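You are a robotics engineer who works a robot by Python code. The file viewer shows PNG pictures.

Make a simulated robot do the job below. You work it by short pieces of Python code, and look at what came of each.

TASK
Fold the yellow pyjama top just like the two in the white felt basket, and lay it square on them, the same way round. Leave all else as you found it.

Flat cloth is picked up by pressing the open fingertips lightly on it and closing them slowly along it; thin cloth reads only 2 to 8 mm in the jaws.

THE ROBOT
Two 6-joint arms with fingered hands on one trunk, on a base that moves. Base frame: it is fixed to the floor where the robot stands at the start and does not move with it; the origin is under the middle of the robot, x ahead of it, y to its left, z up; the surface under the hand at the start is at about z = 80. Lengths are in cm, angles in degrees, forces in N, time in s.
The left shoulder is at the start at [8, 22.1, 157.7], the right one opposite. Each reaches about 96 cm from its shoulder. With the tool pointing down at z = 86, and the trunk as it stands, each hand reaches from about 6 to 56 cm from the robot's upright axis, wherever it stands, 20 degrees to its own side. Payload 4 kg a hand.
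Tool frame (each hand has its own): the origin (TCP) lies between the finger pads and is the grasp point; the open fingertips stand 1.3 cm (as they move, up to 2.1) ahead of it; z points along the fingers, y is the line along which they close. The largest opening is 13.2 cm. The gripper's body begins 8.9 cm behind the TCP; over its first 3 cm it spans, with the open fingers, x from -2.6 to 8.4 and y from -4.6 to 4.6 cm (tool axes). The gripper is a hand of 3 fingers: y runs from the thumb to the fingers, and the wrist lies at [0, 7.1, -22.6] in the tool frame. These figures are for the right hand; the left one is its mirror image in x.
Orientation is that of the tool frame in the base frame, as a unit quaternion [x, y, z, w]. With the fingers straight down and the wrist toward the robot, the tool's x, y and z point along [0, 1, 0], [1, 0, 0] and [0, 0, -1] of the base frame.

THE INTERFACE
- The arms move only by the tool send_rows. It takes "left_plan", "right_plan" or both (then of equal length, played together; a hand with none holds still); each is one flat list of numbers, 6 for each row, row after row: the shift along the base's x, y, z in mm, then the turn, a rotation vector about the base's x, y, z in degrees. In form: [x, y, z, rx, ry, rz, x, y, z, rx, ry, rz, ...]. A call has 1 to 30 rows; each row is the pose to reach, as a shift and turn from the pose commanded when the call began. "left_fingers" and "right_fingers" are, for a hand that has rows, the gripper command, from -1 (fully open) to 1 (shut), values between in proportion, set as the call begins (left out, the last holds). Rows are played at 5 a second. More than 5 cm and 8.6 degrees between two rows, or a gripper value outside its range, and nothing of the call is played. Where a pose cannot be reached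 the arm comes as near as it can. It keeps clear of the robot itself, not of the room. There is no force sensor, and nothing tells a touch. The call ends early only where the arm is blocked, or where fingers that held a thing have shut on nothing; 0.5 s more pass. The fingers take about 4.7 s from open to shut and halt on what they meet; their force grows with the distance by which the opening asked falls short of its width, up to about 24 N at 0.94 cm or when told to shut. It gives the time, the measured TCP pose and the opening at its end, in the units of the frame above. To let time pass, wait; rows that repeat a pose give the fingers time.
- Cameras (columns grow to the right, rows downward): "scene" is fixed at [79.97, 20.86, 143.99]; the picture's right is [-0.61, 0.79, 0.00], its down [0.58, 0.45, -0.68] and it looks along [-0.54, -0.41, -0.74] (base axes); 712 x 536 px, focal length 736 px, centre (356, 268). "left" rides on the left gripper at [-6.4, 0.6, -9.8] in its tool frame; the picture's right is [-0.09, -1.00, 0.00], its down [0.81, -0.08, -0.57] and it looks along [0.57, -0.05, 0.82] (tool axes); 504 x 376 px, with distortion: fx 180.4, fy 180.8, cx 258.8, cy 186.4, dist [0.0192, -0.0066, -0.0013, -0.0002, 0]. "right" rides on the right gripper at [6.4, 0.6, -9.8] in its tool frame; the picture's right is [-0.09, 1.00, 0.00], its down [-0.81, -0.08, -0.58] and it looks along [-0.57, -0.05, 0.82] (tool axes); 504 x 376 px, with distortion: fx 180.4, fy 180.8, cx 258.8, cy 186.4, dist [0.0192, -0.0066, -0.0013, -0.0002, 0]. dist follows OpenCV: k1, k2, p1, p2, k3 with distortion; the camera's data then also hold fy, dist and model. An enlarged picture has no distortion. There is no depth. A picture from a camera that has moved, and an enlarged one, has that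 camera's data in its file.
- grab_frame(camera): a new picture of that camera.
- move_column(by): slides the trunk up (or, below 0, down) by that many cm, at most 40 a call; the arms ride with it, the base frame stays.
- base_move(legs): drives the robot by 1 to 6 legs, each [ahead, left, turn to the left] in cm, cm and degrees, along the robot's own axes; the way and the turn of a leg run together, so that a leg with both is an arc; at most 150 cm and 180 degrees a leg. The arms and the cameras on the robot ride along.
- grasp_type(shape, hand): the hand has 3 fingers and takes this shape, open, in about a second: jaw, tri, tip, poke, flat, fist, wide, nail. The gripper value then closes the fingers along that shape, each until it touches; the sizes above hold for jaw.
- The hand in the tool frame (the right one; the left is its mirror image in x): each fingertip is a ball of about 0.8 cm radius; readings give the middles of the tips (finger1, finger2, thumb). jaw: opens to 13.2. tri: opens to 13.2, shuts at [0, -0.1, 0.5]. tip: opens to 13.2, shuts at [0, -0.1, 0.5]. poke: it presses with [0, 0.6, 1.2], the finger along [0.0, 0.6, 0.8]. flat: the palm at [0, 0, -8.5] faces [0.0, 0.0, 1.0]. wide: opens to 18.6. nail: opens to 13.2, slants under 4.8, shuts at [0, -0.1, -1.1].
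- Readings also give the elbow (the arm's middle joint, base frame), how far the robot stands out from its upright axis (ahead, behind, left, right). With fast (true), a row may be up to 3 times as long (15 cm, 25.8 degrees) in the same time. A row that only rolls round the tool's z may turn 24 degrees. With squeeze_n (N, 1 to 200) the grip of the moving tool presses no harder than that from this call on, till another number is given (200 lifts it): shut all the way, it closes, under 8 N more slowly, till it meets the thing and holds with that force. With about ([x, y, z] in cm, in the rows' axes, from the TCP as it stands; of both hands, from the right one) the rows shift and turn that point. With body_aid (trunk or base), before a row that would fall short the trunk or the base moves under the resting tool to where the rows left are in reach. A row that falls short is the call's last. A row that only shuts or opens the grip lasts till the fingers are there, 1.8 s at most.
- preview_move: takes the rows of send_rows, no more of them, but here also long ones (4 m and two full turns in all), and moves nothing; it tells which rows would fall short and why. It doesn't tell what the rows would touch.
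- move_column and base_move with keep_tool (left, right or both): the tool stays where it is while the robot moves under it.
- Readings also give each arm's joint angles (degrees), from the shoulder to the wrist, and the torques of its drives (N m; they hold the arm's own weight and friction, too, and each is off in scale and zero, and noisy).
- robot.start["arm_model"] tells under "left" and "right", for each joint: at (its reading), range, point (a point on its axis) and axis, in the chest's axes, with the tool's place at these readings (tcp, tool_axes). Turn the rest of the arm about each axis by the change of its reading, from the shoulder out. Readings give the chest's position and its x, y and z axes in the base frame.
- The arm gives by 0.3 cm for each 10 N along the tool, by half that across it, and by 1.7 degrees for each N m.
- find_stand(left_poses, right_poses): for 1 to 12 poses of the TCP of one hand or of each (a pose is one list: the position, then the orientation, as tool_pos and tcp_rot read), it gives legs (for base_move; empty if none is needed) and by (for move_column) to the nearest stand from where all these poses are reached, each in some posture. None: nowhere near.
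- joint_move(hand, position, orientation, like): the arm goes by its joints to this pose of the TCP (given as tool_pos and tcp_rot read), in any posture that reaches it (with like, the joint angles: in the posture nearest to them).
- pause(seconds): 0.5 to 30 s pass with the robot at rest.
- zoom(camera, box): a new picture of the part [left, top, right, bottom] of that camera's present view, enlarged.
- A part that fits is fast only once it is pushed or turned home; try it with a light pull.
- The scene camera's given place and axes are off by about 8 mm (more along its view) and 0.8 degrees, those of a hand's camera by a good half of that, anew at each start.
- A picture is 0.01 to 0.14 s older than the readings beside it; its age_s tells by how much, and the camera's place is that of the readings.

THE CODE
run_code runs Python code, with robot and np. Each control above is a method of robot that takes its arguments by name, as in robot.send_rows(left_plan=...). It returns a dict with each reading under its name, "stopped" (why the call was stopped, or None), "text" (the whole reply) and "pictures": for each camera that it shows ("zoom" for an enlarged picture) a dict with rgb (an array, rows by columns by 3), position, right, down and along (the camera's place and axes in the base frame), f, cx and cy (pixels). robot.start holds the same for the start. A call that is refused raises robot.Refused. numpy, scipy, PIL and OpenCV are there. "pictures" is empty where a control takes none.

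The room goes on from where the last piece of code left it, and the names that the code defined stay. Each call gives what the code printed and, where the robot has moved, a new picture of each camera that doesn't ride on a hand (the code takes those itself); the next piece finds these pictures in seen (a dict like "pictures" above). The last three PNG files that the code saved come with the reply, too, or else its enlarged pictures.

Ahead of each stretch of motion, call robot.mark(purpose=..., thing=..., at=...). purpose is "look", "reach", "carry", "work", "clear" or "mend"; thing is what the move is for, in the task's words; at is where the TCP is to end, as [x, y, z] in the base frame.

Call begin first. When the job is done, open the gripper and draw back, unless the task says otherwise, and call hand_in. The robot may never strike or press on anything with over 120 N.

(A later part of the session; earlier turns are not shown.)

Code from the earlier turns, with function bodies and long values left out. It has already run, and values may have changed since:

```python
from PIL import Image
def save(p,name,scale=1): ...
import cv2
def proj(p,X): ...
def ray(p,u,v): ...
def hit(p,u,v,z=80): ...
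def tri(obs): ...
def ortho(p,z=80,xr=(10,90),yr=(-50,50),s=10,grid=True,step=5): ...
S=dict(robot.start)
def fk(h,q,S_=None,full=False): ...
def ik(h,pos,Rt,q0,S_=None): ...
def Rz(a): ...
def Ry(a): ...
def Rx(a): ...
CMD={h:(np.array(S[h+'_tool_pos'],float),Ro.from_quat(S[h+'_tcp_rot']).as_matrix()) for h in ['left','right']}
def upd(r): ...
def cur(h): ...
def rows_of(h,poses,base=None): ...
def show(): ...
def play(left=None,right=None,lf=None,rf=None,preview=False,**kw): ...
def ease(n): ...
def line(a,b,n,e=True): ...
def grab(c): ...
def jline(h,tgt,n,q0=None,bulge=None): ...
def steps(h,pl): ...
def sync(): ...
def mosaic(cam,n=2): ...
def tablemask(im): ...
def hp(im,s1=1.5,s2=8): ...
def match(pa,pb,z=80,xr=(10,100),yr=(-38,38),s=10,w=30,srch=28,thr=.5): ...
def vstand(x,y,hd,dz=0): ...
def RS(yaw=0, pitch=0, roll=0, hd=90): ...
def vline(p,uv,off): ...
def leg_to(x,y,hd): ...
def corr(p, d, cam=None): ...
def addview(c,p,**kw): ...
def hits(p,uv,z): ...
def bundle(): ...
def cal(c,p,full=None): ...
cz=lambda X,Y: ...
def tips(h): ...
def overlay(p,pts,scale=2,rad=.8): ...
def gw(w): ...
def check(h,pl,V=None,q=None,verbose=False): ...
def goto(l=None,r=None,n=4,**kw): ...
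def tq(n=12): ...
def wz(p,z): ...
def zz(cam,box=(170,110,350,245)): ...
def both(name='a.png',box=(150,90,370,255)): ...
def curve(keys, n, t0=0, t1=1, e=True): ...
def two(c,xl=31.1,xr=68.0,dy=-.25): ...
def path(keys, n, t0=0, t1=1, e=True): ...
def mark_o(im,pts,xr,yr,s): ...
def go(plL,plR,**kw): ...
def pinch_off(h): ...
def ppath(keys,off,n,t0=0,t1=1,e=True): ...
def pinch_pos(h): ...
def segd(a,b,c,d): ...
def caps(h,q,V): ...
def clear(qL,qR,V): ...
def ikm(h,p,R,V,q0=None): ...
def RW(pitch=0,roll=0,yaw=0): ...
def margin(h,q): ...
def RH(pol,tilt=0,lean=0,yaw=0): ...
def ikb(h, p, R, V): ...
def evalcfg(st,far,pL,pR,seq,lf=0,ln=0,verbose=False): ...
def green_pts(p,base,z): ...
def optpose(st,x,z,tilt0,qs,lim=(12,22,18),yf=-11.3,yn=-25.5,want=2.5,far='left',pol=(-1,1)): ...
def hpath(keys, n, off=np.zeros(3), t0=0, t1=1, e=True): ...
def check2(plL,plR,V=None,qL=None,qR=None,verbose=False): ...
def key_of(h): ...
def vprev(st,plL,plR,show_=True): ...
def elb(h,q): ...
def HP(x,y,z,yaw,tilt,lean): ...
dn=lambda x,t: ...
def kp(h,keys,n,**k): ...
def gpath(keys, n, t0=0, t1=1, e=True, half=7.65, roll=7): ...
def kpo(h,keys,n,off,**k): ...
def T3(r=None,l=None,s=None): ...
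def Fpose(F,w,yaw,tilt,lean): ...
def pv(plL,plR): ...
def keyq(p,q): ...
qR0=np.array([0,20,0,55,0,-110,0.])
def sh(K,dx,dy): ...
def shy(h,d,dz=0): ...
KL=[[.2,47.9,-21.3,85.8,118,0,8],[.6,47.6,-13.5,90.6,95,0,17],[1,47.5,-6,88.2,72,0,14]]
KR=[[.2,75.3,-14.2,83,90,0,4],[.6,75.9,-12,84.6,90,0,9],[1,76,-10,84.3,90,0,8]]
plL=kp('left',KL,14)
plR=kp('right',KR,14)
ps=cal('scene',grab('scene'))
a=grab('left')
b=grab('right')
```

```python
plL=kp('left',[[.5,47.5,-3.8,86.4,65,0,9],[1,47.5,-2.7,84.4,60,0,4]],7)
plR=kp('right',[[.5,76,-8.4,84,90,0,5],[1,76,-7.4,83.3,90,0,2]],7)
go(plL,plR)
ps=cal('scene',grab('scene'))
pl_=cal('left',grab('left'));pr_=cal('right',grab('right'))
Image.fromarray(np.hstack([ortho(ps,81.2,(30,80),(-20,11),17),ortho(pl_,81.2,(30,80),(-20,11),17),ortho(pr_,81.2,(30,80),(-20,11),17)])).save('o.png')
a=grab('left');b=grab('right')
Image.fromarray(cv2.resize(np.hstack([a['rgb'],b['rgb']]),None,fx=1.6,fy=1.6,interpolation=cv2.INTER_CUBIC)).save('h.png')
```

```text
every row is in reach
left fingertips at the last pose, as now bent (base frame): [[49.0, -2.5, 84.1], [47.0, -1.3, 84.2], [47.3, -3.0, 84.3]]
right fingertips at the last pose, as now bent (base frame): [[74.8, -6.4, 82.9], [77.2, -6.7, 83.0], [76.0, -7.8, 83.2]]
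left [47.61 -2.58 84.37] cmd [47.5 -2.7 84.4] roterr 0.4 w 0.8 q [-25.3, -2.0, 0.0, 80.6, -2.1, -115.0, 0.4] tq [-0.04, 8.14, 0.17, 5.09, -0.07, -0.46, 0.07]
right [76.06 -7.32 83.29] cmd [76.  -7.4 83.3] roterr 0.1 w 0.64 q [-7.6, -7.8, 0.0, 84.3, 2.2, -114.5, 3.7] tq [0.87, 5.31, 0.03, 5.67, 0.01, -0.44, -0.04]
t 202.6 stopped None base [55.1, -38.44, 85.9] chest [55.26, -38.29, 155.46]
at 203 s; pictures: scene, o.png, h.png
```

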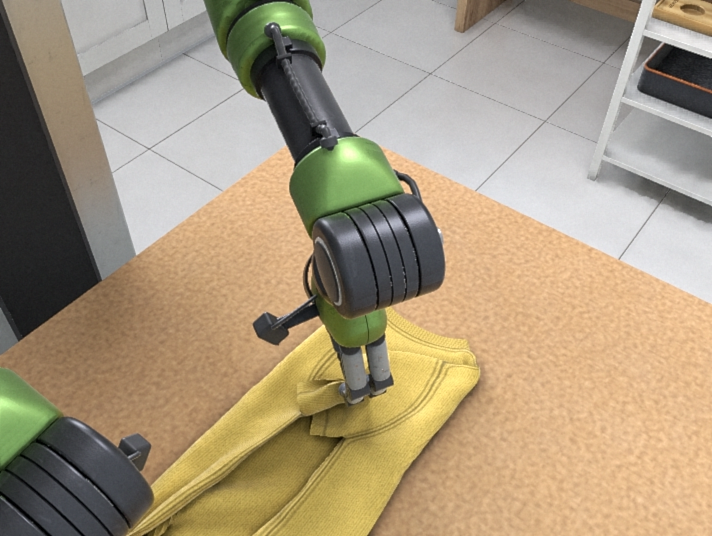

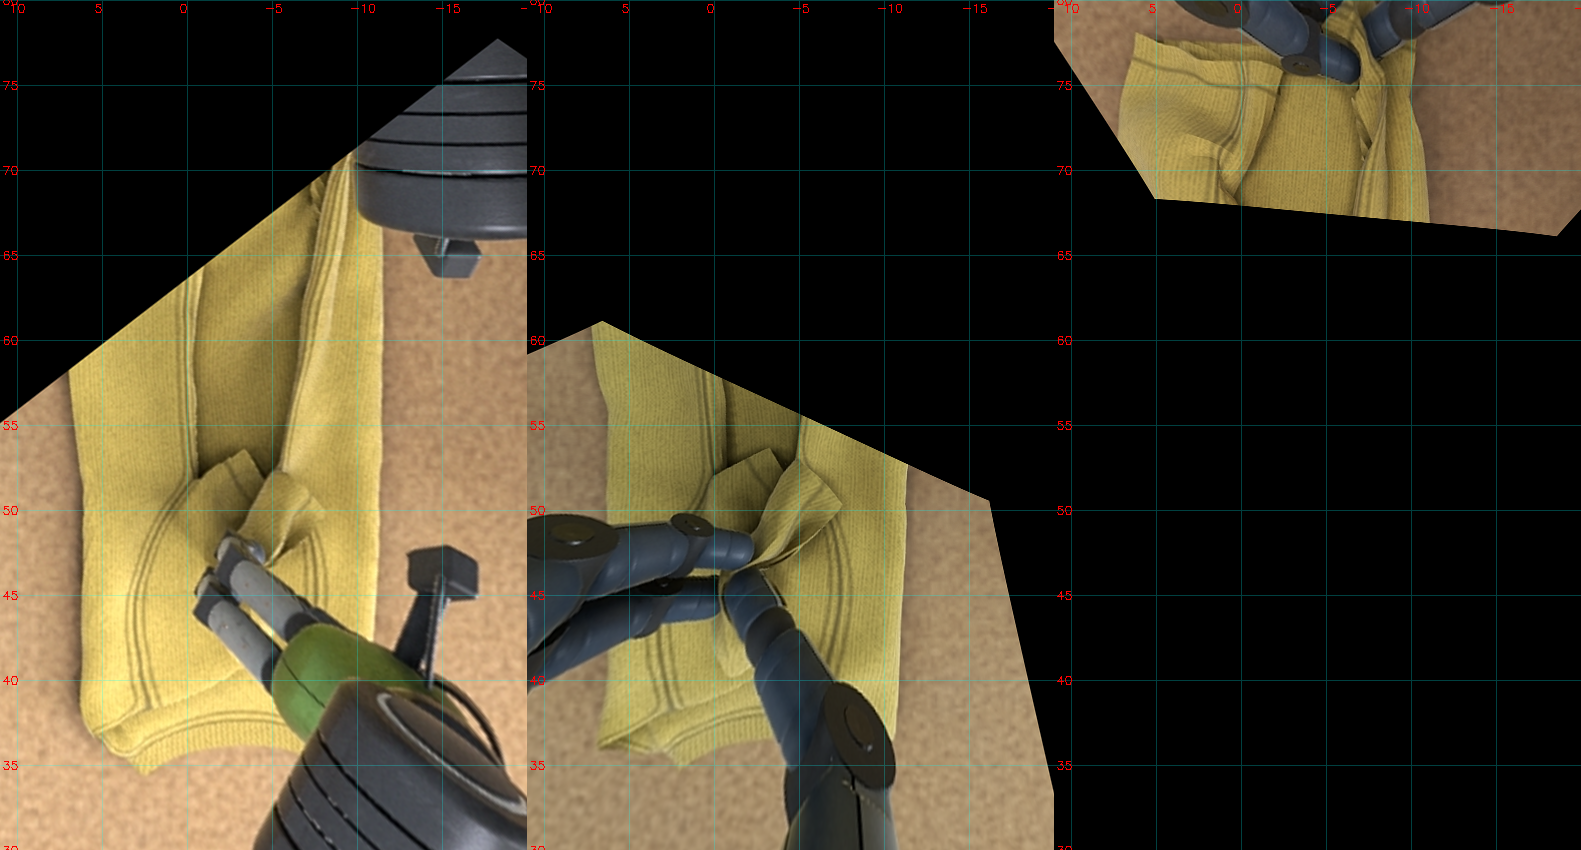

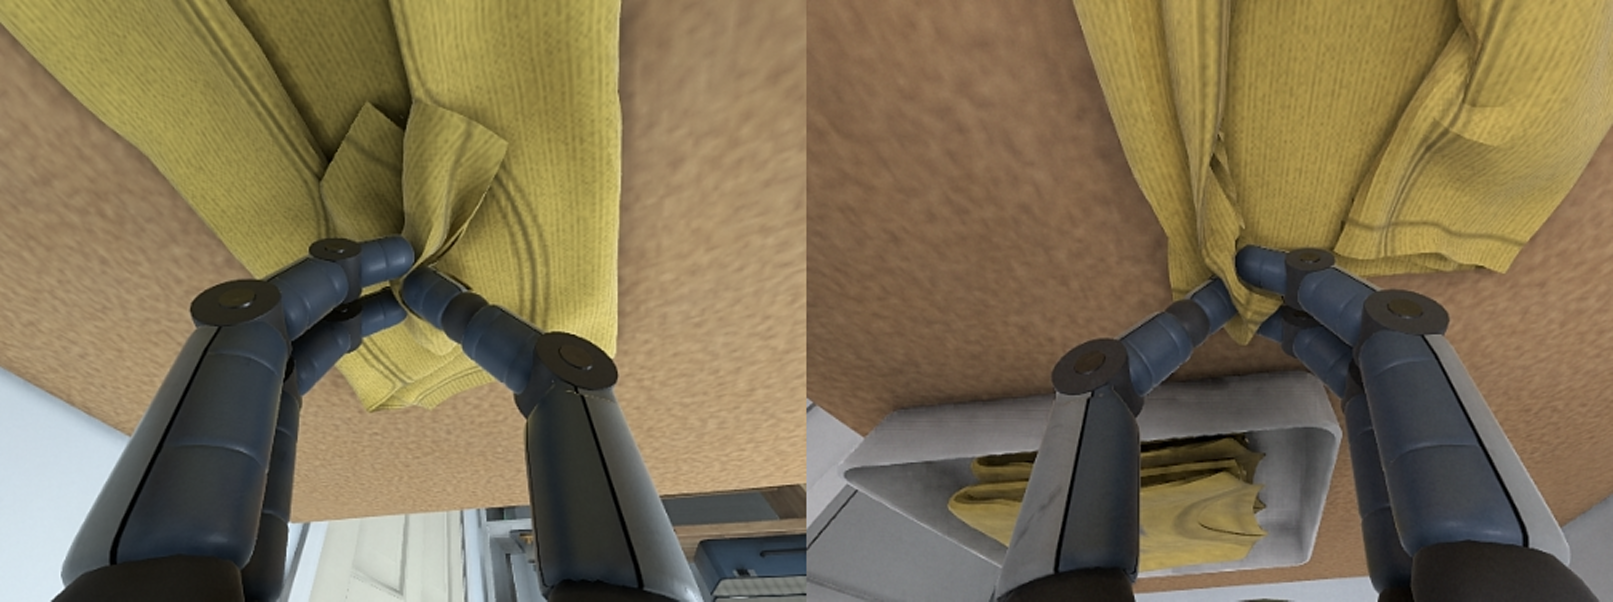

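```python
thL=np.array([0,-2.4,.45]);thR=np.array([0,-2.3,.45])
pl0=CMD['left'][0]+CMD['left'][1]@thL;pr0=CMD['right'][0]+CMD['right'][1]@thR;print(pl0,pr0)
plL=kpo('left',[[.35,47.3,-4.2,82.6,55,6,10],[.8,51.8,.3,82.4,52,8,11],[1,53,1.2,85,52,8,13]],15,thL)
plR=kpo('right',[[.35,76,-8.6,82.2,90,0,12],[.8,76,-3.9,82.1,90,0,15],[1,76,-3.3,84.8,90,0,16]],15,thR)
check2(plL,plR);print(steps('left',plL),steps('right',plR));t=pv(plL,plR);print(t)
print([ (p+R@np.array([0,2.4,.5])).round(1) for p,R in plL[4:12]])
if 'every row' in t:
    robot.mark(purpose='clear',thing='near flap of the yellow pyjama top',at=[float(v) for v in plL[-1][0]])
    go(plL,plR,lf=gw(3.2),rf=gw(3))
    ps=cal('scene',grab('scene'))
    pl_=cal('left',grab('left'));pr_=cal('right',grab('right'))
    Image.fromarray(np.hstack([ortho(ps,81.2,(30,80),(-20,11),17),ortho(pl_,81.2,(30,80),(-20,11),17),ortho(pr_,81.2,(30,80),(-20,11),17)])).save('o.png')
    a=grab('left');b=grab('right')
    Image.fromarray(cv2.resize(np.hstack([a['rgb'],b['rgb']]),None,fx=1.6,fy=1.6,interpolation=cv2.INTER_CUBIC)).save('h.png')
```

```text
[46.3  -4.74 83.81] [76.   -9.68 82.77]
left max err 0.00 qmin [ -30.   -5.    0.   74.   -3. -114.   -5.] qmax [ -25.    3.    0.   83.   -2. -104.   -1.] max dq 2.2
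right max err 0.00 qmin [  -8.  -12.    0.   85.    1. -113.    3.] qmax [  -7.   -7.    0.   90.    2. -103.    4.] max dq 2.0
clear (np.float64(6.811566311532276), 'cam', 'cam') [11.4 11.7 12.  12.1 12.1 12.  11.5 10.7  9.8  8.9  8.2  7.7  7.3  7.   6.8]
(np.float64(1.4479502202193488), np.float64(1.967131668212272)) (np.float64(1.0870173156959806), np.float64(2.079390319487603))
every row is in reach
[array([49.7, -0.4, 83.5]), array([50.1, -0.2, 83.5]), array([50.8,  0.3, 83.5]), array([51.8,  1.2, 83.5]), array([52.8,  2.3, 83.5]), array([53.7,  3.2, 83.5]), array([54.5,  3.9, 83.5]), array([55. ,  4.3, 83.7])]
every row is in reach
left fingertips at the last pose, as now bent (base frame): [[55.9, 3.0, 85.9], [54.0, 4.4, 86.0], [54.2, 2.7, 85.9]]
right fingertips at the last pose, as now bent (base frame): [[74.8, -0.3, 85.7], [77.2, -0.4, 85.8], [76.0, -1.5, 85.7]]
left [54.45  2.98 86.02] cmd [54.34  2.94 86.06] roterr 0.3 w 3.23 q [-29.8, 2.5, 0.0, 79.6, -2.8, -106.8, -2.9] tq [-0.39, 9.82, 0.06, 5.82, 0.02, -0.42, 0.1]
right [76.02 -1.13 85.84] cmd [76.   -1.21 85.87] roterr 0.3 w 3.01 q [-7.6, -8.5, 0.0, 90.9, 1.3, -106.5, 3.5] tq [-0.26, 5.26, 0.22, 6.55, 0.12, -0.31, 0.05]
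t 206.1 stopped None base [55.1, -38.44, 85.9] chest [55.28, -38.28, 155.46]
at 206 s; pictures: scene, o.png, h.png
```

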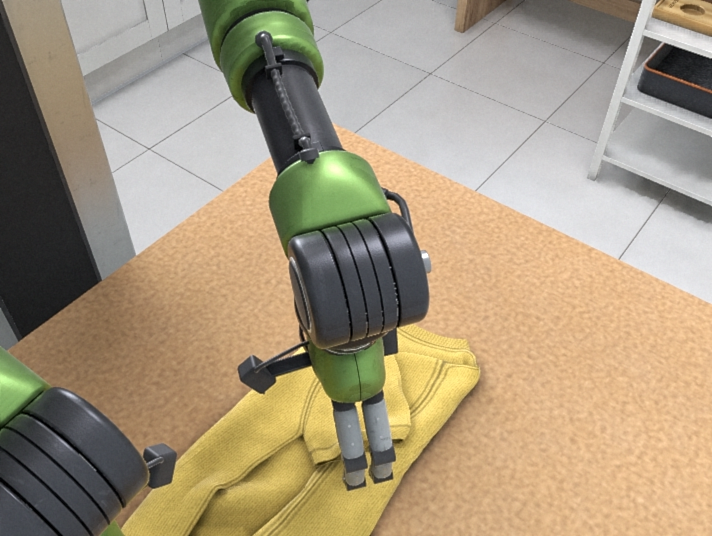

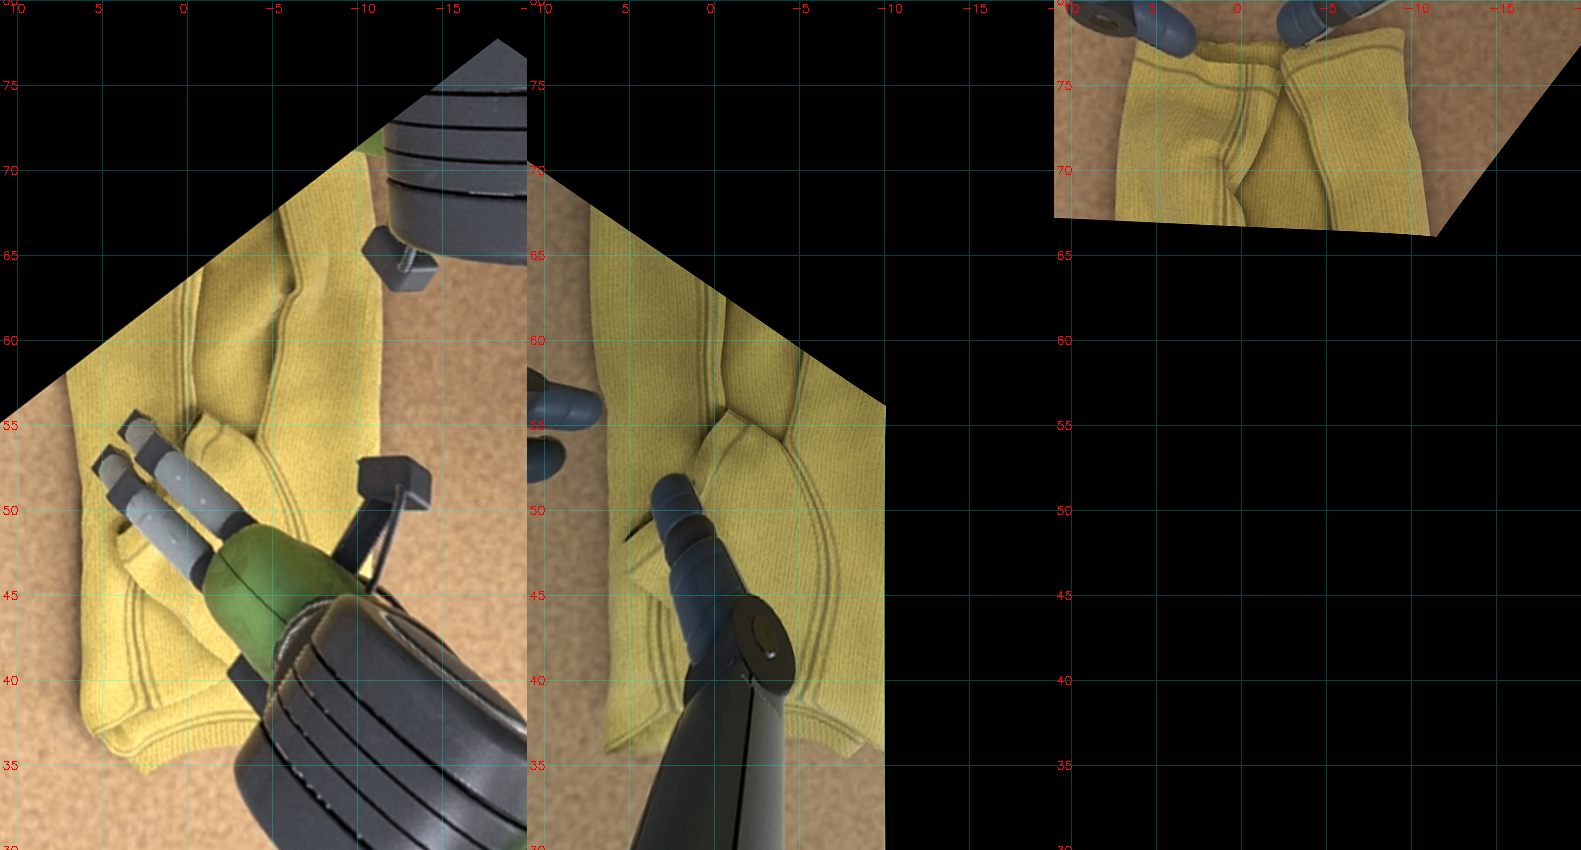

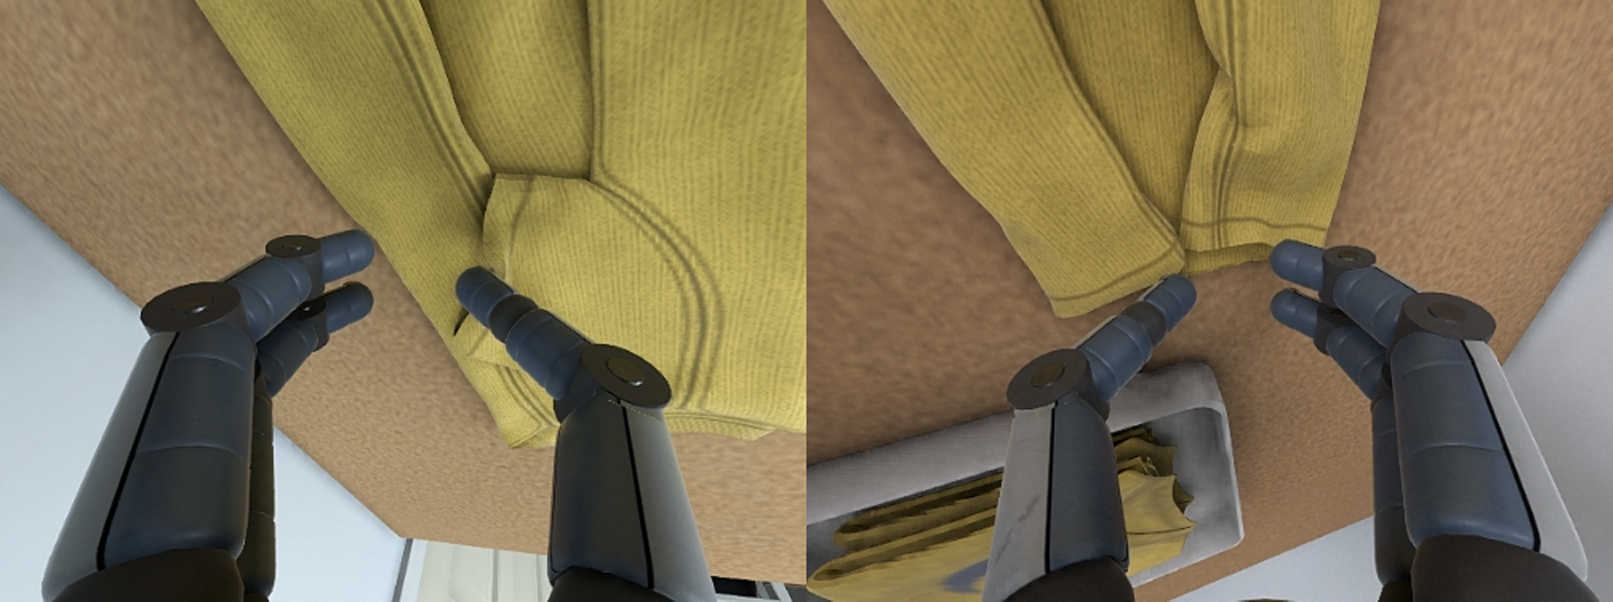

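```python
plL=kp('left',[[.45,63,4.5,88.5,112,5,8],[.85,74.5,4.4,85.5,172,1,0],[1,75.75,4.3,83.8,180,0,-2]],22)
plR=kp('right',[[.3,76.6,-5.5,86,52,-1,9],[.7,76.5,-7.7,85,6,0,5],[1,76.35,-7.7,83.8,-3,0,4]],22)
check2(plL,plR);print(steps('left',plL),steps('right',plR));print(pv(plL,plR))
QL=check('left',plL);QR=check('right',plR)
print('--- place poses')
for st in [(76,-52,75,1),(76,-48,80,1),(78,-55,70,1),(72,-50,70,1)]:
    V=vstand(*st);print(st)
    for y,z,pl_,pr_ in [(-27,107,0,25),(-27,107,20,25),(-27,107,-20,25),(-19,97,-10,15),(-11.5,88,-20,4),(-11.5,88,0,4),(-6,87.5,-10,8)]:
        A=HP(91.3,y,z,270,4,pl_);B=HP(104.3,y,z,90,-4,pr_)
        qa,ea=ik('left',*A,np.array([-30,0,0,90,20,-40,150.]),V);qa2,ea2=ik('left',*A,np.array([-30,0,0,90,-20,-40,-150.]),V);qb,eb=ik('right',*B,qR0,V)
        print('  ',(y,z,pl_,pr_),qa.round(),round(ea,1),qa2.round(),round(ea2,1),qb.round(),round(eb,1),round(clear(qa,qb,V)[0],1))
```

```text
left max err 0.00 qmin [ -41.    3.    0.   44.   -1. -109.   -0.] qmax [-28.  24.   0.  79.  42. -46. 113.] max dq 8.5
right max err 0.00 qmin [  -7.  -19.    0.   91.    3. -109.    6.] qmax [ 10.  -9.   0.  96.  40. -82.  70.] max dq 5.7
clear (np.float64(-0.0009165331822145184), 'hand', 'cam') [ 6.4  6.   5.6  5.3  5.1  5.1  5.2  5.3  5.7  6.2  5.7  4.8  3.7  2.6  1.6  0.8  0.4  0.3  0.2  0.1  0.  -0. ]
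(np.float64(1.9645063604465165), np.float64(9.8722974223819)) (np.float64(0.6648155981359719), np.float64(7.744479420910931))
every row is in reach
left max err 0.00 qmin [ -41.    3.    0.   44.   -1. -109.   -0.] qmax [-28.  24.   0.  79.  42. -46. 113.] max dq 8.5
right max err 0.00 qmin [  -7.  -19.    0.   91.    3. -109.    6.] qmax [ 10.  -9.   0.  96.  40. -82.  70.] max dq 5.7
--- place poses
(76, -52, 75, 1)
   (-27, 107, 0, 25) [-23. -36.   0. 121.  44. -28. 172.] 19.3 [ -68.   -6.    0.  117.  -40.  -98. -106.] 0.0 [   4.  -30.    0.  135.   -1. -115.  -19.] 1.9 17.4
   (-27, 107, 20, 25) [-32. -38.   0. 119.  41.  -7. 172.] 19.2 [-80.  -7.   0. 111. -61. -99. -96.] 0.0 [   4.  -30.    0.  135.   -1. -115.  -19.] 1.9 16.9
   (-27, 107, -20, 25) [-17. -30.   0. 118.  46. -47. 172.] 20.1 [ -54.   -3.    0.  115.  -18. -101. -115.] 0.0 [   4.  -30.    0.  135.   -1. -115.  -19.] 1.9 17.7
   (-19, 97, -10, 15) [-20. -18.   0.  97.  41. -34. 172.] 16.4 [ -49.   -2.    0.   97.  -25.  -79. -114.] 0.0 [  -3.  -11.    0.  106.   -1. -115.  -13.] 1.7 13.2
   (-11.5, 88, -20, 4) [-21.  39.   0.   2.  41. -27. 172.] 11.3 [ -35.   10.    0.   67.  -14.  -62. -125.] 0.0 [  -7.   13.    0.   63.   -2. -112.  -10.] 0.0 8.3
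   (-11.5, 88, 0, 4) [-22.  -6.   0.  71.  40. -13. 172.] 12.9 [ -44.    3.    0.   75.  -38.  -58. -105.] 0.0 [  -7.   13.    0.   63.   -2. -112.  -10.] 0.0 9.7
   (-6, 87.5, -10, 8) [-17.  11.   0.  53.  36. -28. 172.] 12.0 [ -33.   13.    0.   63.  -24.  -55. -120.] 0.0 [  -7.   21.    0.   51.   -1. -104.   -9.] 0.0 8.6
(76, -48, 80, 1)
   (-27, 107, 0, 25) [-32. -36.   0. 119.  46. -25. 172.] 20.2 [ -77.   -5.    0.  115.  -41. -101. -103.] 0.0 [  17.  -38.    0.  140.   -3. -115.  -28.] 0.8 18.1
   (-27, 107, 20, 25) [-41. -38.   0. 117.  43.  -4. 172.] 20.2 [ -89.   -5.    0.  109.  -62. -102.  -95.] 0.0 [  17.  -38.    0.  140.   -3. -115.  -28.] 0.8 17.6
   (-27, 107, -20, 25) [-26. -31.   0. 117.  49. -43. 172.] 20.9 [ -63.   -2.    0.  114.  -18. -102. -111.] 0.0 [  17.  -38.    0.  140.   -3. -115.  -28.] 0.8 18.4
   (-19, 97, -10, 15) [-28. -19.   0.  96.  44. -31. 172.] 17.1 [ -58.   -2.    0.   97.  -26.  -80. -110.] 0.0 [   5.  -20.    0.  113.   -3. -115.  -17.] 1.2 13.8
   (-11.5, 88, -20, 4) [-28.  38.   0.   2.  44. -26. 172.] 11.9 [ -43.    9.    0.   69.  -15.  -64. -121.] 0.0 [   0.    3.    0.   76.   -3. -115.  -12.] 0.0 8.6
   (-11.5, 88, 0, 4) [-31.  -7.   0.  70.  43.  -9. 172.] 13.5 [ -53.    3.    0.   75.  -39.  -60. -101.] 0.0 [   0.    3.    0.   76.   -3. -115.  -12.] 0.0 10.1
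   (-6, 87.5, -10, 8) [-24.   8.   0.  55.  39. -26. 172.] 12.6 [ -41.   11.    0.   65.  -25.  -56. -117.] 0.0 [  -1.    9.    0.   68.   -2. -109.  -10.] 0.0 9.0
(78, -55, 70, 1)
   (-27, 107, 0, 25) [-11. -39.   0. 125.  40. -33. 172.] 17.7 [ -59.  -11.    0.  121.  -39.  -96. -109.] 0.0 [ -10.  -24.    0.  130.    2. -115.  -10.] 2.6 16.7
   (-27, 107, 20, 25) [-20. -42.   0. 123.  38. -12. 172.] 17.6 [-73. -12.   0. 116. -61. -98. -97.] 0.0 [ -10.  -24.    0.  130.    2. -115.  -10.] 2.6 16.3
   (-27, 107, -20, 25) [ -6. -33.   0. 123.  42. -53. 172.] 18.5 [ -45.   -6.    0.  119.  -17. -100. -119.] 0.0 [ -10.  -24.    0.  130.    2. -115.  -10.] 2.6 17.0
   (-19, 97, -10, 15) [-10. -20.   0. 101.  37. -39. 172.] 15.1 [ -39.   -6.    0.  101.  -24.  -77. -118.] 0.0 [ -13.   -4.    0.   99.    1. -115.   -8.] 1.8 12.5
   (-11.5, 88, -20, 4) [ -8.   6.   0.  61.  35. -42. 172.] 12.2 [ -25.    8.    0.   71.  -13.  -62. -130.] 0.0 [ -15.   23.    0.   49.    0. -108.   -6.] 0.0 9.0
   (-11.5, 88, 0, 4) [-12.  -8.   0.  75.  36. -17. 172.] 11.9 [ -34.   -0.    0.   78.  -37.  -56. -109.] 0.0 [ -15.   23.    0.   49.    0. -108.   -6.] 0.0 9.2
   (-6, 87.5, -10, 8) [ -8.   7.   0.  60.  33. -31. 172.] 11.1 [ -24.   10.    0.   67.  -22.  -54. -125.] 0.0 [-15.  34.   0.  28.   1. -95.  -6.] 0.0 8.2
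(72, -50, 70, 1)
   (-27, 107, 0, 25) [-27. -35.   0. 116.  49. -21. 172.] 21.1 [ -69.   -2.    0.  113.  -41. -102. -102.] 0.0 [   9.  -28.    0.  133.   -3. -115.  -30.] 2.1 18.4
   (-27, 107, 20, 25) [-80.  -2.   0. 106. 118. 104.  86.] 0.0 [ -80.   -2.    0.  106.  -62. -104.  -94.] 0.0 [   9.  -28.    0.  133.   -3. -115.  -30.] 2.1 -3.3
   (-27, 107, -20, 25) [-20. -30.   0. 114.  52. -39. 172.] 21.7 [ -56.   -0.    0.  112.  -19. -103. -109.] 0.0 [   9.  -28.    0.  133.   -3. -115.  -30.] 2.1 18.6
   (-19, 97, -10, 15) [-21. -18.   0.  94.  47. -27. 172.] 17.7 [ -50.   -1.    0.   96.  -27.  -82. -108.] 0.0 [  -2.  -10.    0.  104.   -4. -115.  -21.] 1.6 14.1
   (-11.5, 88, -20, 4) [-21.  38.   0.   2.  46. -24. 172.] 12.1 [ -36.   10.    0.   67.  -16.  -64. -118.] 0.0 [  -7.   14.    0.   61.   -5. -111.  -15.] 0.0 8.7
   (-11.5, 88, 0, 4) [-24.  -6.   0.  67.  46.  -5. 172.] 14.0 [-46.   4.   0.  73. -40. -62. -99.] 0.0 [  -7.   14.    0.   61.   -5. -111.  -15.] 0.0 10.4
   (-6, 87.5, -10, 8) [-17.  10.   0.  51.  41. -23. 172.] 13.0 [ -34.   12.    0.   64.  -26.  -57. -114.] 0.0 [  -8.   22.    0.   49.   -3. -103.  -13.] 0.0 9.2
at 206 s; pictures: scene
```

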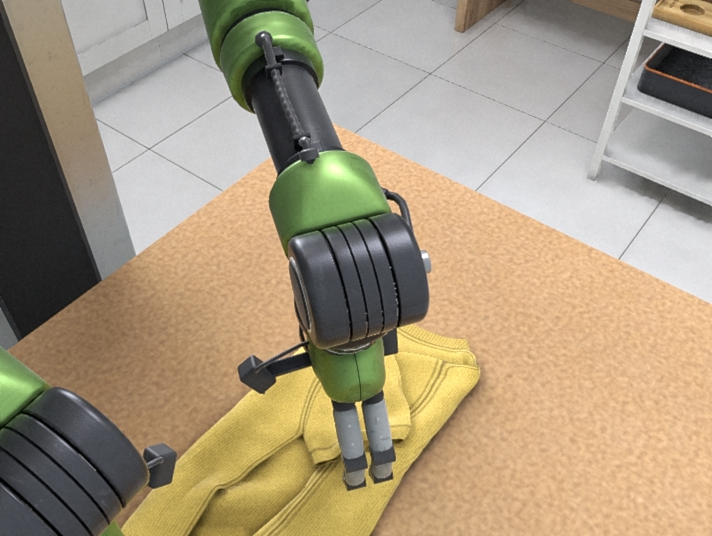

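```python
plL=kp('left',[[.45,63,4.5,88.5,112,5,8],[.85,74.3,4.5,85.8,171,1,0],[1,75.75,4.4,84.2,180,0,-2]],26)
plR=kp('right',[[.3,76.6,-5.5,86,52,-1,9],[.7,76.5,-7.7,85,6,0,6],[1,76.35,-7.7,84.2,-3,0,5]],26)
check2(plL,plR);print(steps('left',plL),steps('right',plR))
robot.mark(purpose='reach',thing='hem corners of the yellow pyjama top',at=[75.75,4.4,84.2])
go(plL,plR,lf=gw(4.3),rf=gw(4.3))
ps=cal('scene',grab('scene'))
pl_=cal('left',grab('left'));pr_=cal('right',grab('right'))
Image.fromarray(np.hstack([ortho(ps,81.2,(30,82),(-16,12),17),ortho(pl_,81.2,(30,82),(-16,12),17),ortho(pr_,81.2,(30,82),(-16,12),17)])).save('o.png')
a,b=both('h.png',(110,60,390,270))
```

```text
left max err 0.00 qmin [ -41.    3.    0.   45.   -1. -109.   -1.] qmax [-28.  23.   0.  79.  42. -47. 114.] max dq 7.0
right max err 0.00 qmin [  -7.  -20.    0.   91.    3. -109.    5.] qmax [ 10.  -8.   0.  96.  41. -82.  69.] max dq 4.7
clear (np.float64(0.26499693735604035), 'hand', 'cam') [6.5 6.1 5.8 5.5 5.2 5.1 5.1 5.1 5.2 5.5 5.9 6.3 5.8 5.  4.2 3.3 2.5 1.7 1.2 0.8 0.6 0.5 0.4 0.3 0.3 0.3]
(np.float64(1.6145915018269263), np.float64(8.088794269104003)) (np.float64(0.5650126068715122), np.float64(6.563844191334721))
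every row is in reach
left fingertips at the last pose, as now bent (base frame): [[73.4, 5.6, 83.6], [73.4, 3.2, 83.7], [78.3, 4.4, 83.8]]
right fingertips at the last pose, as now bent (base frame): [[78.7, -6.5, 83.8], [78.6, -8.9, 83.6], [74.0, -7.5, 83.8]]
left [75.81  4.39 84.18] cmd [75.75  4.4  84.2 ] roterr 0.3 w 4.29 q [-41.5, 22.8, 0.0, 46.6, 39.7, -47.1, 114.5] tq [0.45, 16.59, 0.08, 5.86, 0.23, 0.04, 0.11]
right [76.38 -7.63 84.22] cmd [76.35 -7.7  84.2 ] roterr 0.2 w 4.22 q [9.9, -20.3, 0.0, 95.8, 40.7, -82.2, 68.8] tq [-0.08, 1.2, 0.16, 6.37, 0.6, -0.02, -0.11]
t 212.5 stopped None base [55.1, -38.44, 85.9] chest [55.36, -38.3, 155.46]
at 213 s; pictures: scene, o.png, h.png
```

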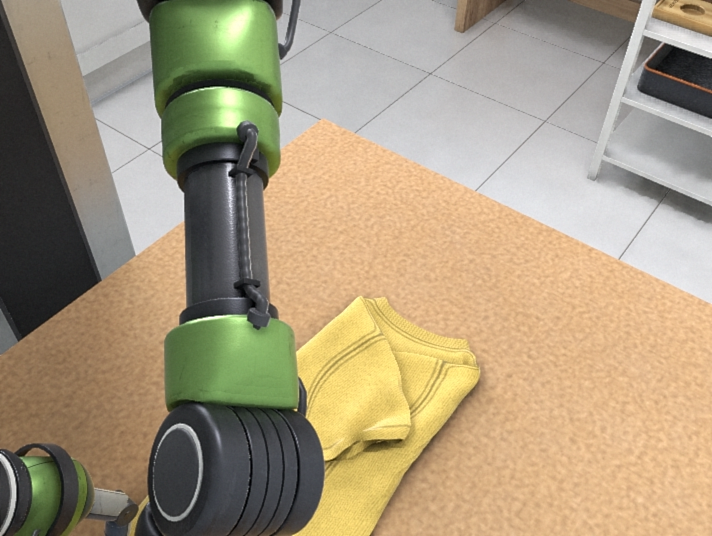

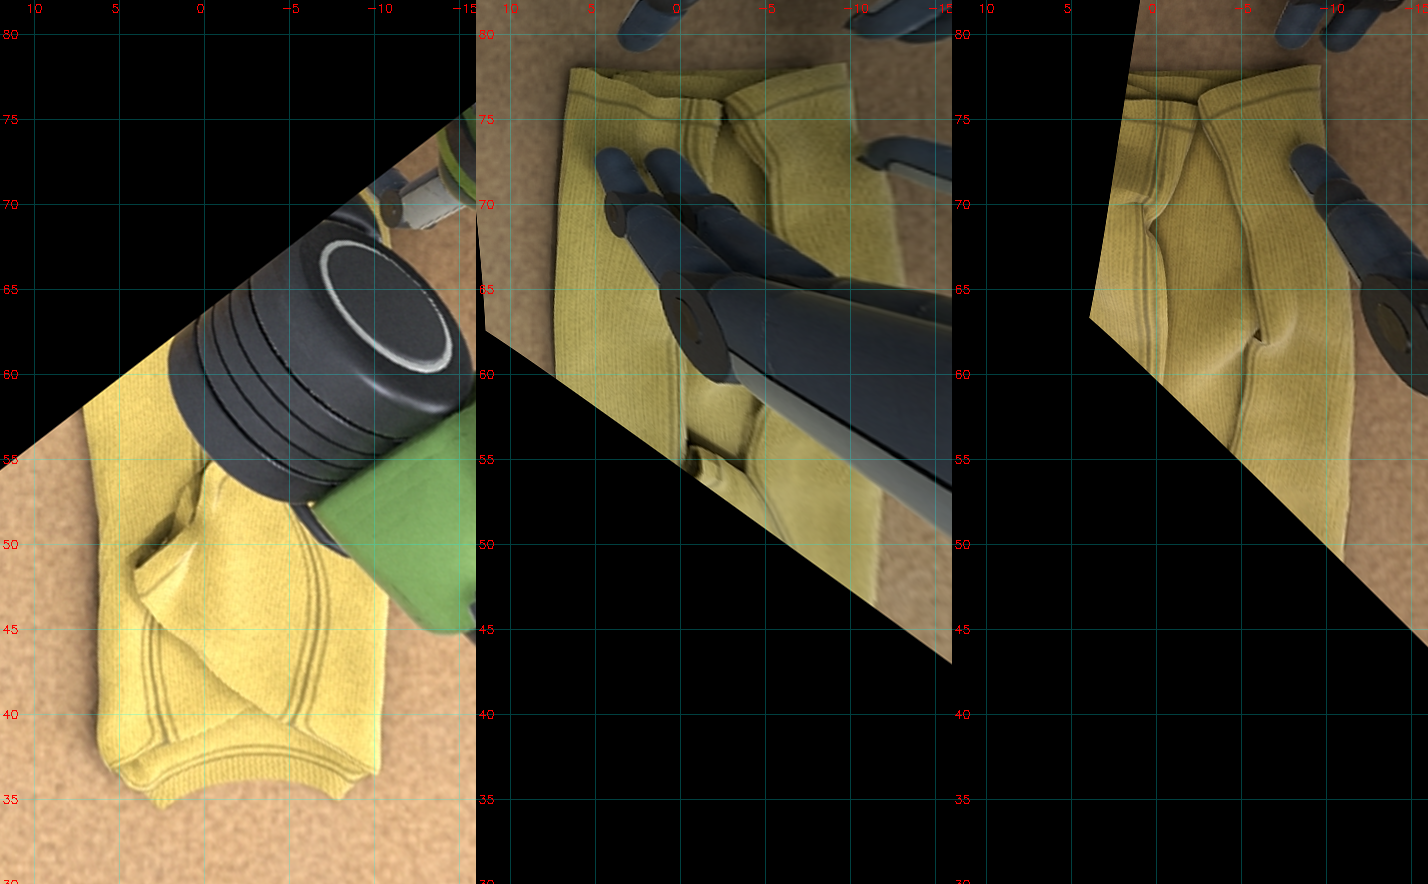

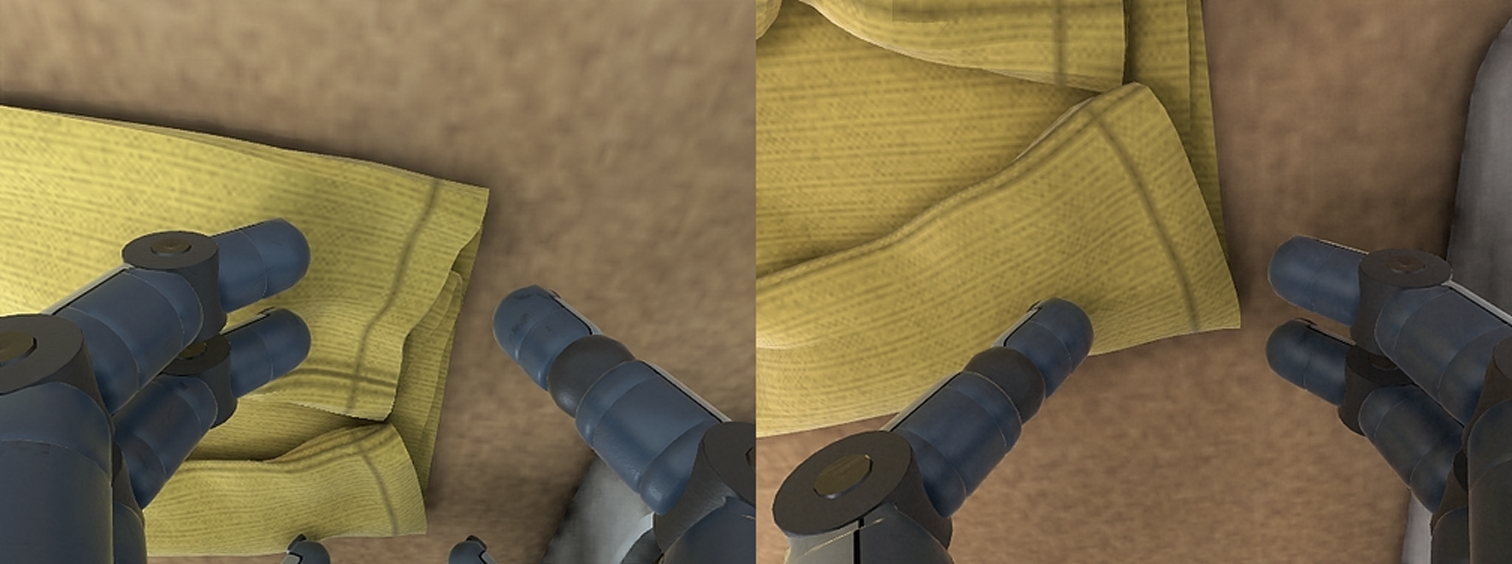

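```python
go(kp('left',[[1,76.0,4.4,81.3,180,-1,-1.5]],5),kp('right',[[1,76.3,-7.7,81.35,-3,0,4]],5))
print(tips('left'),tips('right'))
robot.mark(purpose='work',thing='hem corners of the yellow pyjama top (pinch)',at=[75,4.4,81.3])
go(line(CMD['left'],shy('left',.9),4,e=False),line(CMD['right'],shy('right',-.7),4,e=False),lf=gw(2.4),rf=gw(2.4),squeeze_n=12)
go(line(CMD['left'],shy('left',.25),2,e=False)+[shy('left',.25)]*3,line(CMD['right'],shy('right',-.25),2,e=False)+[shy('right',-.25)]*3,lf=1,rf=1,squeeze_n=12)
a,b=both('h.png',(130,80,370,260))
print(pinch_pos('left'),pinch_pos('right'))
zs2=zz('scene',(290,280,490,480));save(zs2,'zs.png',1.3)
```

```text
every row is in reach
left fingertips at the last pose, as now bent (base frame): [[73.1, 5.6, 80.8], [73.0, 3.2, 80.8], [79.1, 4.4, 80.8]]
right fingertips at the last pose, as now bent (base frame): [[79.3, -6.6, 80.9], [79.2, -9.0, 80.8], [73.3, -7.5, 81.0]]
left [76.06  4.44 81.59] cmd [76.   4.4 81.3] roterr 0.3 w 4.38 q [-42.2, 28.7, 0.0, 31.9, 44.0, -40.2, 107.7] tq [-0.06, 16.0, 0.11, 3.62, -0.11, 0.72, -0.29]
right [76.26 -7.63 81.63] cmd [76.3  -7.7  81.35] roterr 0.2 w 4.32 q [9.6, -18.0, 0.0, 89.4, 41.0, -79.8, 67.0] tq [0.81, 1.13, 0.13, 4.25, 0.09, 0.21, -0.13]
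t 214.2 stopped None base [55.1, -38.44, 85.9] chest [55.29, -38.46, 155.48]
[array([73.02,  5.62, 81.13]), array([73.05,  3.26, 81.19]), array([79.11,  4.44, 81.09])] [array([79.19, -6.59, 81.17]), array([79.07, -8.89, 80.97]), array([73.32, -7.45, 81.27])]
every row is in reach
left fingertips at the last pose, as now bent (base frame): [[72.1, 5.6, 80.8], [72.1, 3.2, 80.9], [78.2, 4.4, 80.8]]
right fingertips at the last pose, as now bent (base frame): [[78.6, -6.5, 80.9], [78.5, -8.9, 80.8], [72.6, -7.4, 81.0]]
left [75.05  4.47 81.4 ] cmd [75.1   4.4  81.32] roterr 0.3 w 2.18 q [-41.4, 26.6, 0.0, 35.2, 43.3, -41.6, 108.0] tq [-0.39, 16.21, 0.13, 4.79, 0.41, 0.36, -0.02]
right [75.53 -7.57 81.55] cmd [75.6  -7.66 81.35] roterr 0.2 w 2.46 q [7.8, -18.2, 0.0, 89.4, 41.3, -78.6, 68.1] tq [-0.2, 2.05, -0.09, 4.75, -0.12, 0.22, 0.0]
t 215.7 stopped None base [55.1, -38.43, 85.9] chest [55.23, -38.39, 155.46]
every row is in reach
left fingertips at the last pose, as now bent (base frame): [[73.7, 5.6, 81.0], [73.1, 3.2, 81.0], [76.0, 4.4, 81.2]]
right fingertips at the last pose, as now bent (base frame): [[76.7, -6.5, 81.1], [76.6, -8.9, 81.0], [73.7, -7.5, 81.3]]
left [74.85  4.49 81.45] cmd [74.85  4.4  81.32] roterr 0.2 w 0.99 q [-41.1, 25.9, 0.0, 36.4, 43.1, -42.0, 108.3] tq [-0.33, 16.19, 0.07, 3.96, 0.34, 0.36, -0.07]
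right [75.32 -7.63 81.47] cmd [75.35 -7.65 81.35] roterr 0.2 w 0.99 q [7.0, -18.3, 0.0, 89.4, 41.2, -77.9, 68.7] tq [-0.34, 1.07, 0.03, 4.62, 0.32, -0.1, 0.06]
t 217.4 stopped None base [55.1, -38.44, 85.9] chest [55.28, -38.38, 155.47]
[74.7   4.48 81.22] [75.13 -7.6  81.23]
at 217 s; pictures: scene, h.png, zs.png
```

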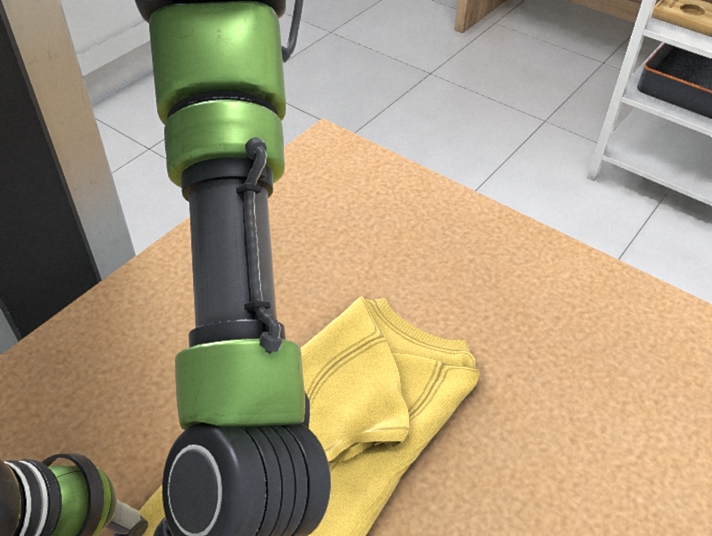

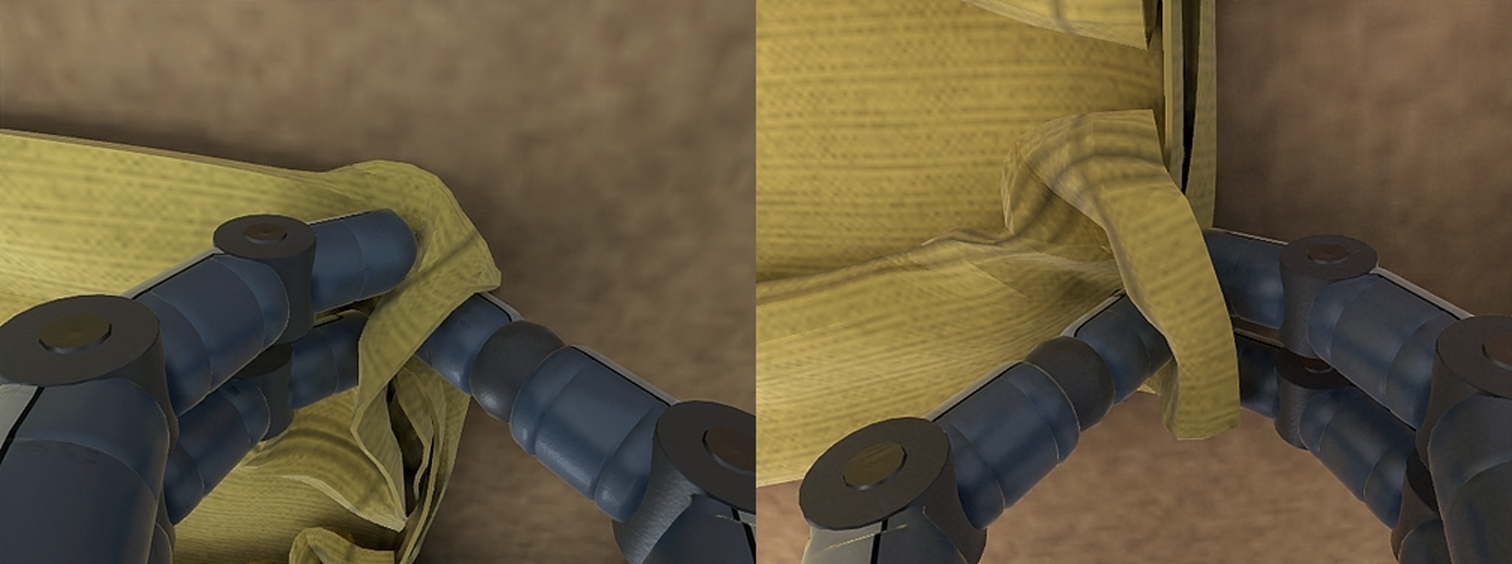

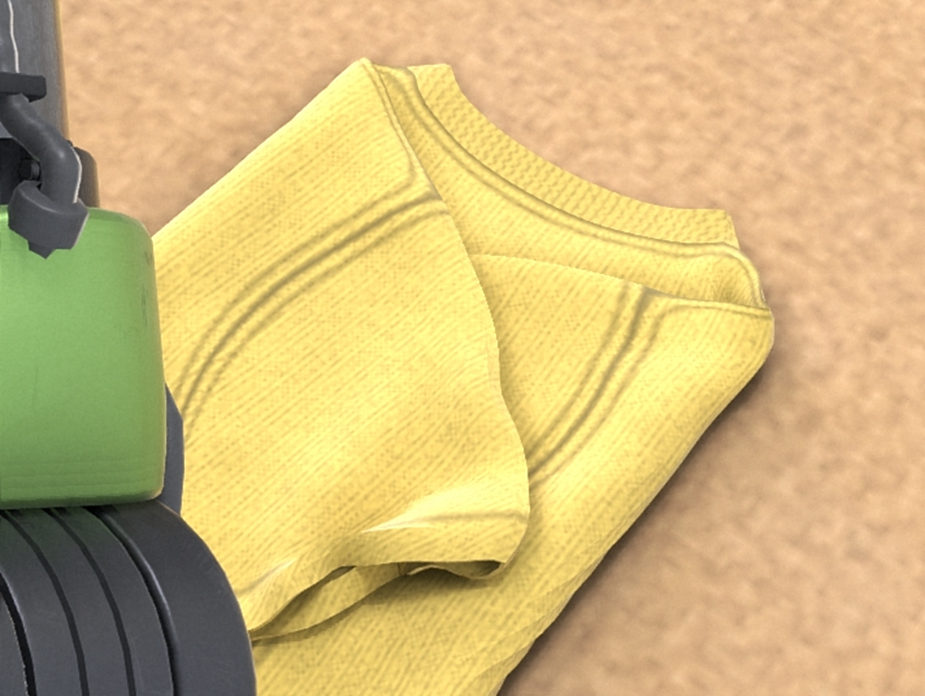

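```python
KL=[[.1,74.5,4.4,85,180,4,-3],[.3,69.4,4.4,92.8,180,12,-1],[.52,59.2,4.3,96.6,180,22,1],[.76,48.3,4.2,94,180,30,-1],[1,41.8,4.15,87,180,33,-4]]
KR=[[.1,74.9,-7.7,85,-4,3,8],[.3,69.7,-7.8,92.8,-4,9,14],[.52,59.4,-7.9,96.6,-3,15,15],[.76,48.4,-8.1,94,0,17,9],[1,41.8,-8.2,87,0,17,4]]
plL=kp('left',KL,26);plR=kp('right',KR,26)
check2(plL,plR);print(steps('left',plL),steps('right',plR));print(pv(plL,plR))
QL=check('left',plL);QR=check('right',plR);print([clear(a,b,S)[1:] for a,b in zip(QL,QR)][::3])
```

```text
left max err 0.00 qmin [ -40.   -7.    0.   39.   44. -101.   66.] qmax [ 20.  25.   0.  97.  70. -43. 113.] max dq 6.6
right max err 0.00 qmin [-62. -29.   0.  74.   7. -77.  69.] qmax [  7.   8.   0. 119.  41. -61. 142.] max dq 8.2
clear (np.float64(0.1772834775983445), 'hand', 'cam') [0.2 0.5 0.8 1.1 1.3 1.6 1.8 1.9 1.9 1.9 1.9 1.9 1.9 1.9 1.8 1.7 1.6 1.5 1.4 1.4 1.4 1.4 1.4 1.2 1.  0.9]
(np.float64(2.550092071339708), np.float64(2.3161504403527715)) (np.float64(2.5695929102325166), np.float64(1.8523185088981102))
every row is in reach
left max err 0.00 qmin [ -40.   -7.    0.   39.   44. -101.   66.] qmax [ 20.  25.   0.  97.  70. -43. 113.] max dq 6.6
right max err 0.00 qmin [-62. -29.   0.  74.   7. -77.  69.] qmax [  7.   8.   0. 119.  41. -61. 142.] max dq 8.2
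[('hand', 'cam'), ('hand', 'cam'), ('hand', 'cam'), ('hand', 'cam'), ('hand', 'cam'), ('hand', 'cam'), ('hand', 'cam'), ('hand', 'cam'), ('fore', 'wr')]
at 217 s; pictures: scene
```

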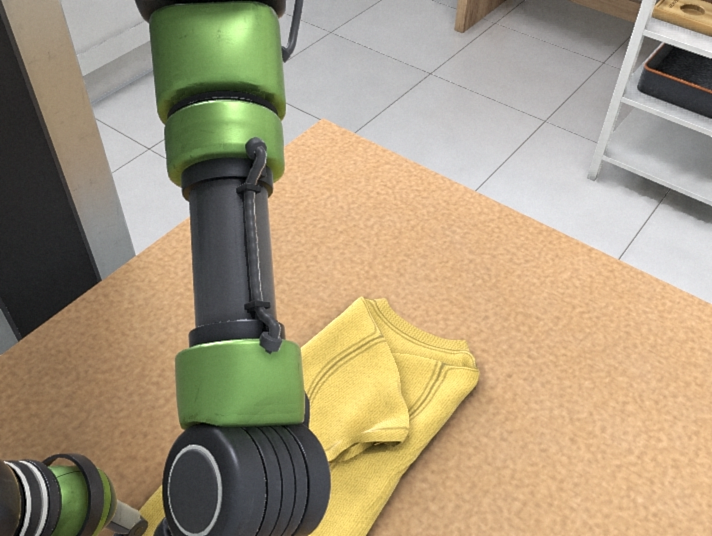

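```python
robot.mark(purpose='work',thing='hem half of the yellow pyjama top (fold it onto the back)',at=[41.8,-8.2,87])
go(plL,plR,squeeze_n=16)
ps=cal('scene',grab('scene'))
pl_=cal('left',grab('left'));pr_=cal('right',grab('right'))
Image.fromarray(np.hstack([ortho(ps,81.5,(30,62),(-16,12),20),ortho(pl_,81.5,(30,62),(-16,12),20),ortho(pr_,81.5,(30,62),(-16,12),20)])).save('o.png')
a,b=both('h.png',(90,40,410,280))
```

```text
every row is in reach
left fingertips at the last pose, as now bent (base frame): [[41.5, 5.3, 86.3], [41.0, 2.9, 86.2], [42.4, 4.2, 87.2]]
right fingertips at the last pose, as now bent (base frame): [[42.6, -6.9, 87.0], [42.6, -9.3, 86.8], [40.9, -8.2, 86.6]]
left [41.84  4.18 86.96] cmd [41.8   4.15 87.  ] roterr 0.3 w 0.51 q [20.4, 2.5, 0.0, 66.1, 66.7, -100.7, 66.8] tq [-0.46, 9.11, 0.09, 5.31, 0.92, -0.34, 0.08]
right [41.76 -8.14 86.96] cmd [41.8 -8.2 87. ] roterr 0.3 w 0.77 q [-62.3, 7.5, 0.0, 75.1, 10.5, -61.3, 143.0] tq [-0.08, 10.48, 0.1, 6.9, 0.25, 0.3, -0.03]
t 224.1 stopped None base [55.1, -38.44, 85.9] chest [55.09, -38.26, 155.46]
at 224 s; pictures: scene, o.png, h.png
```

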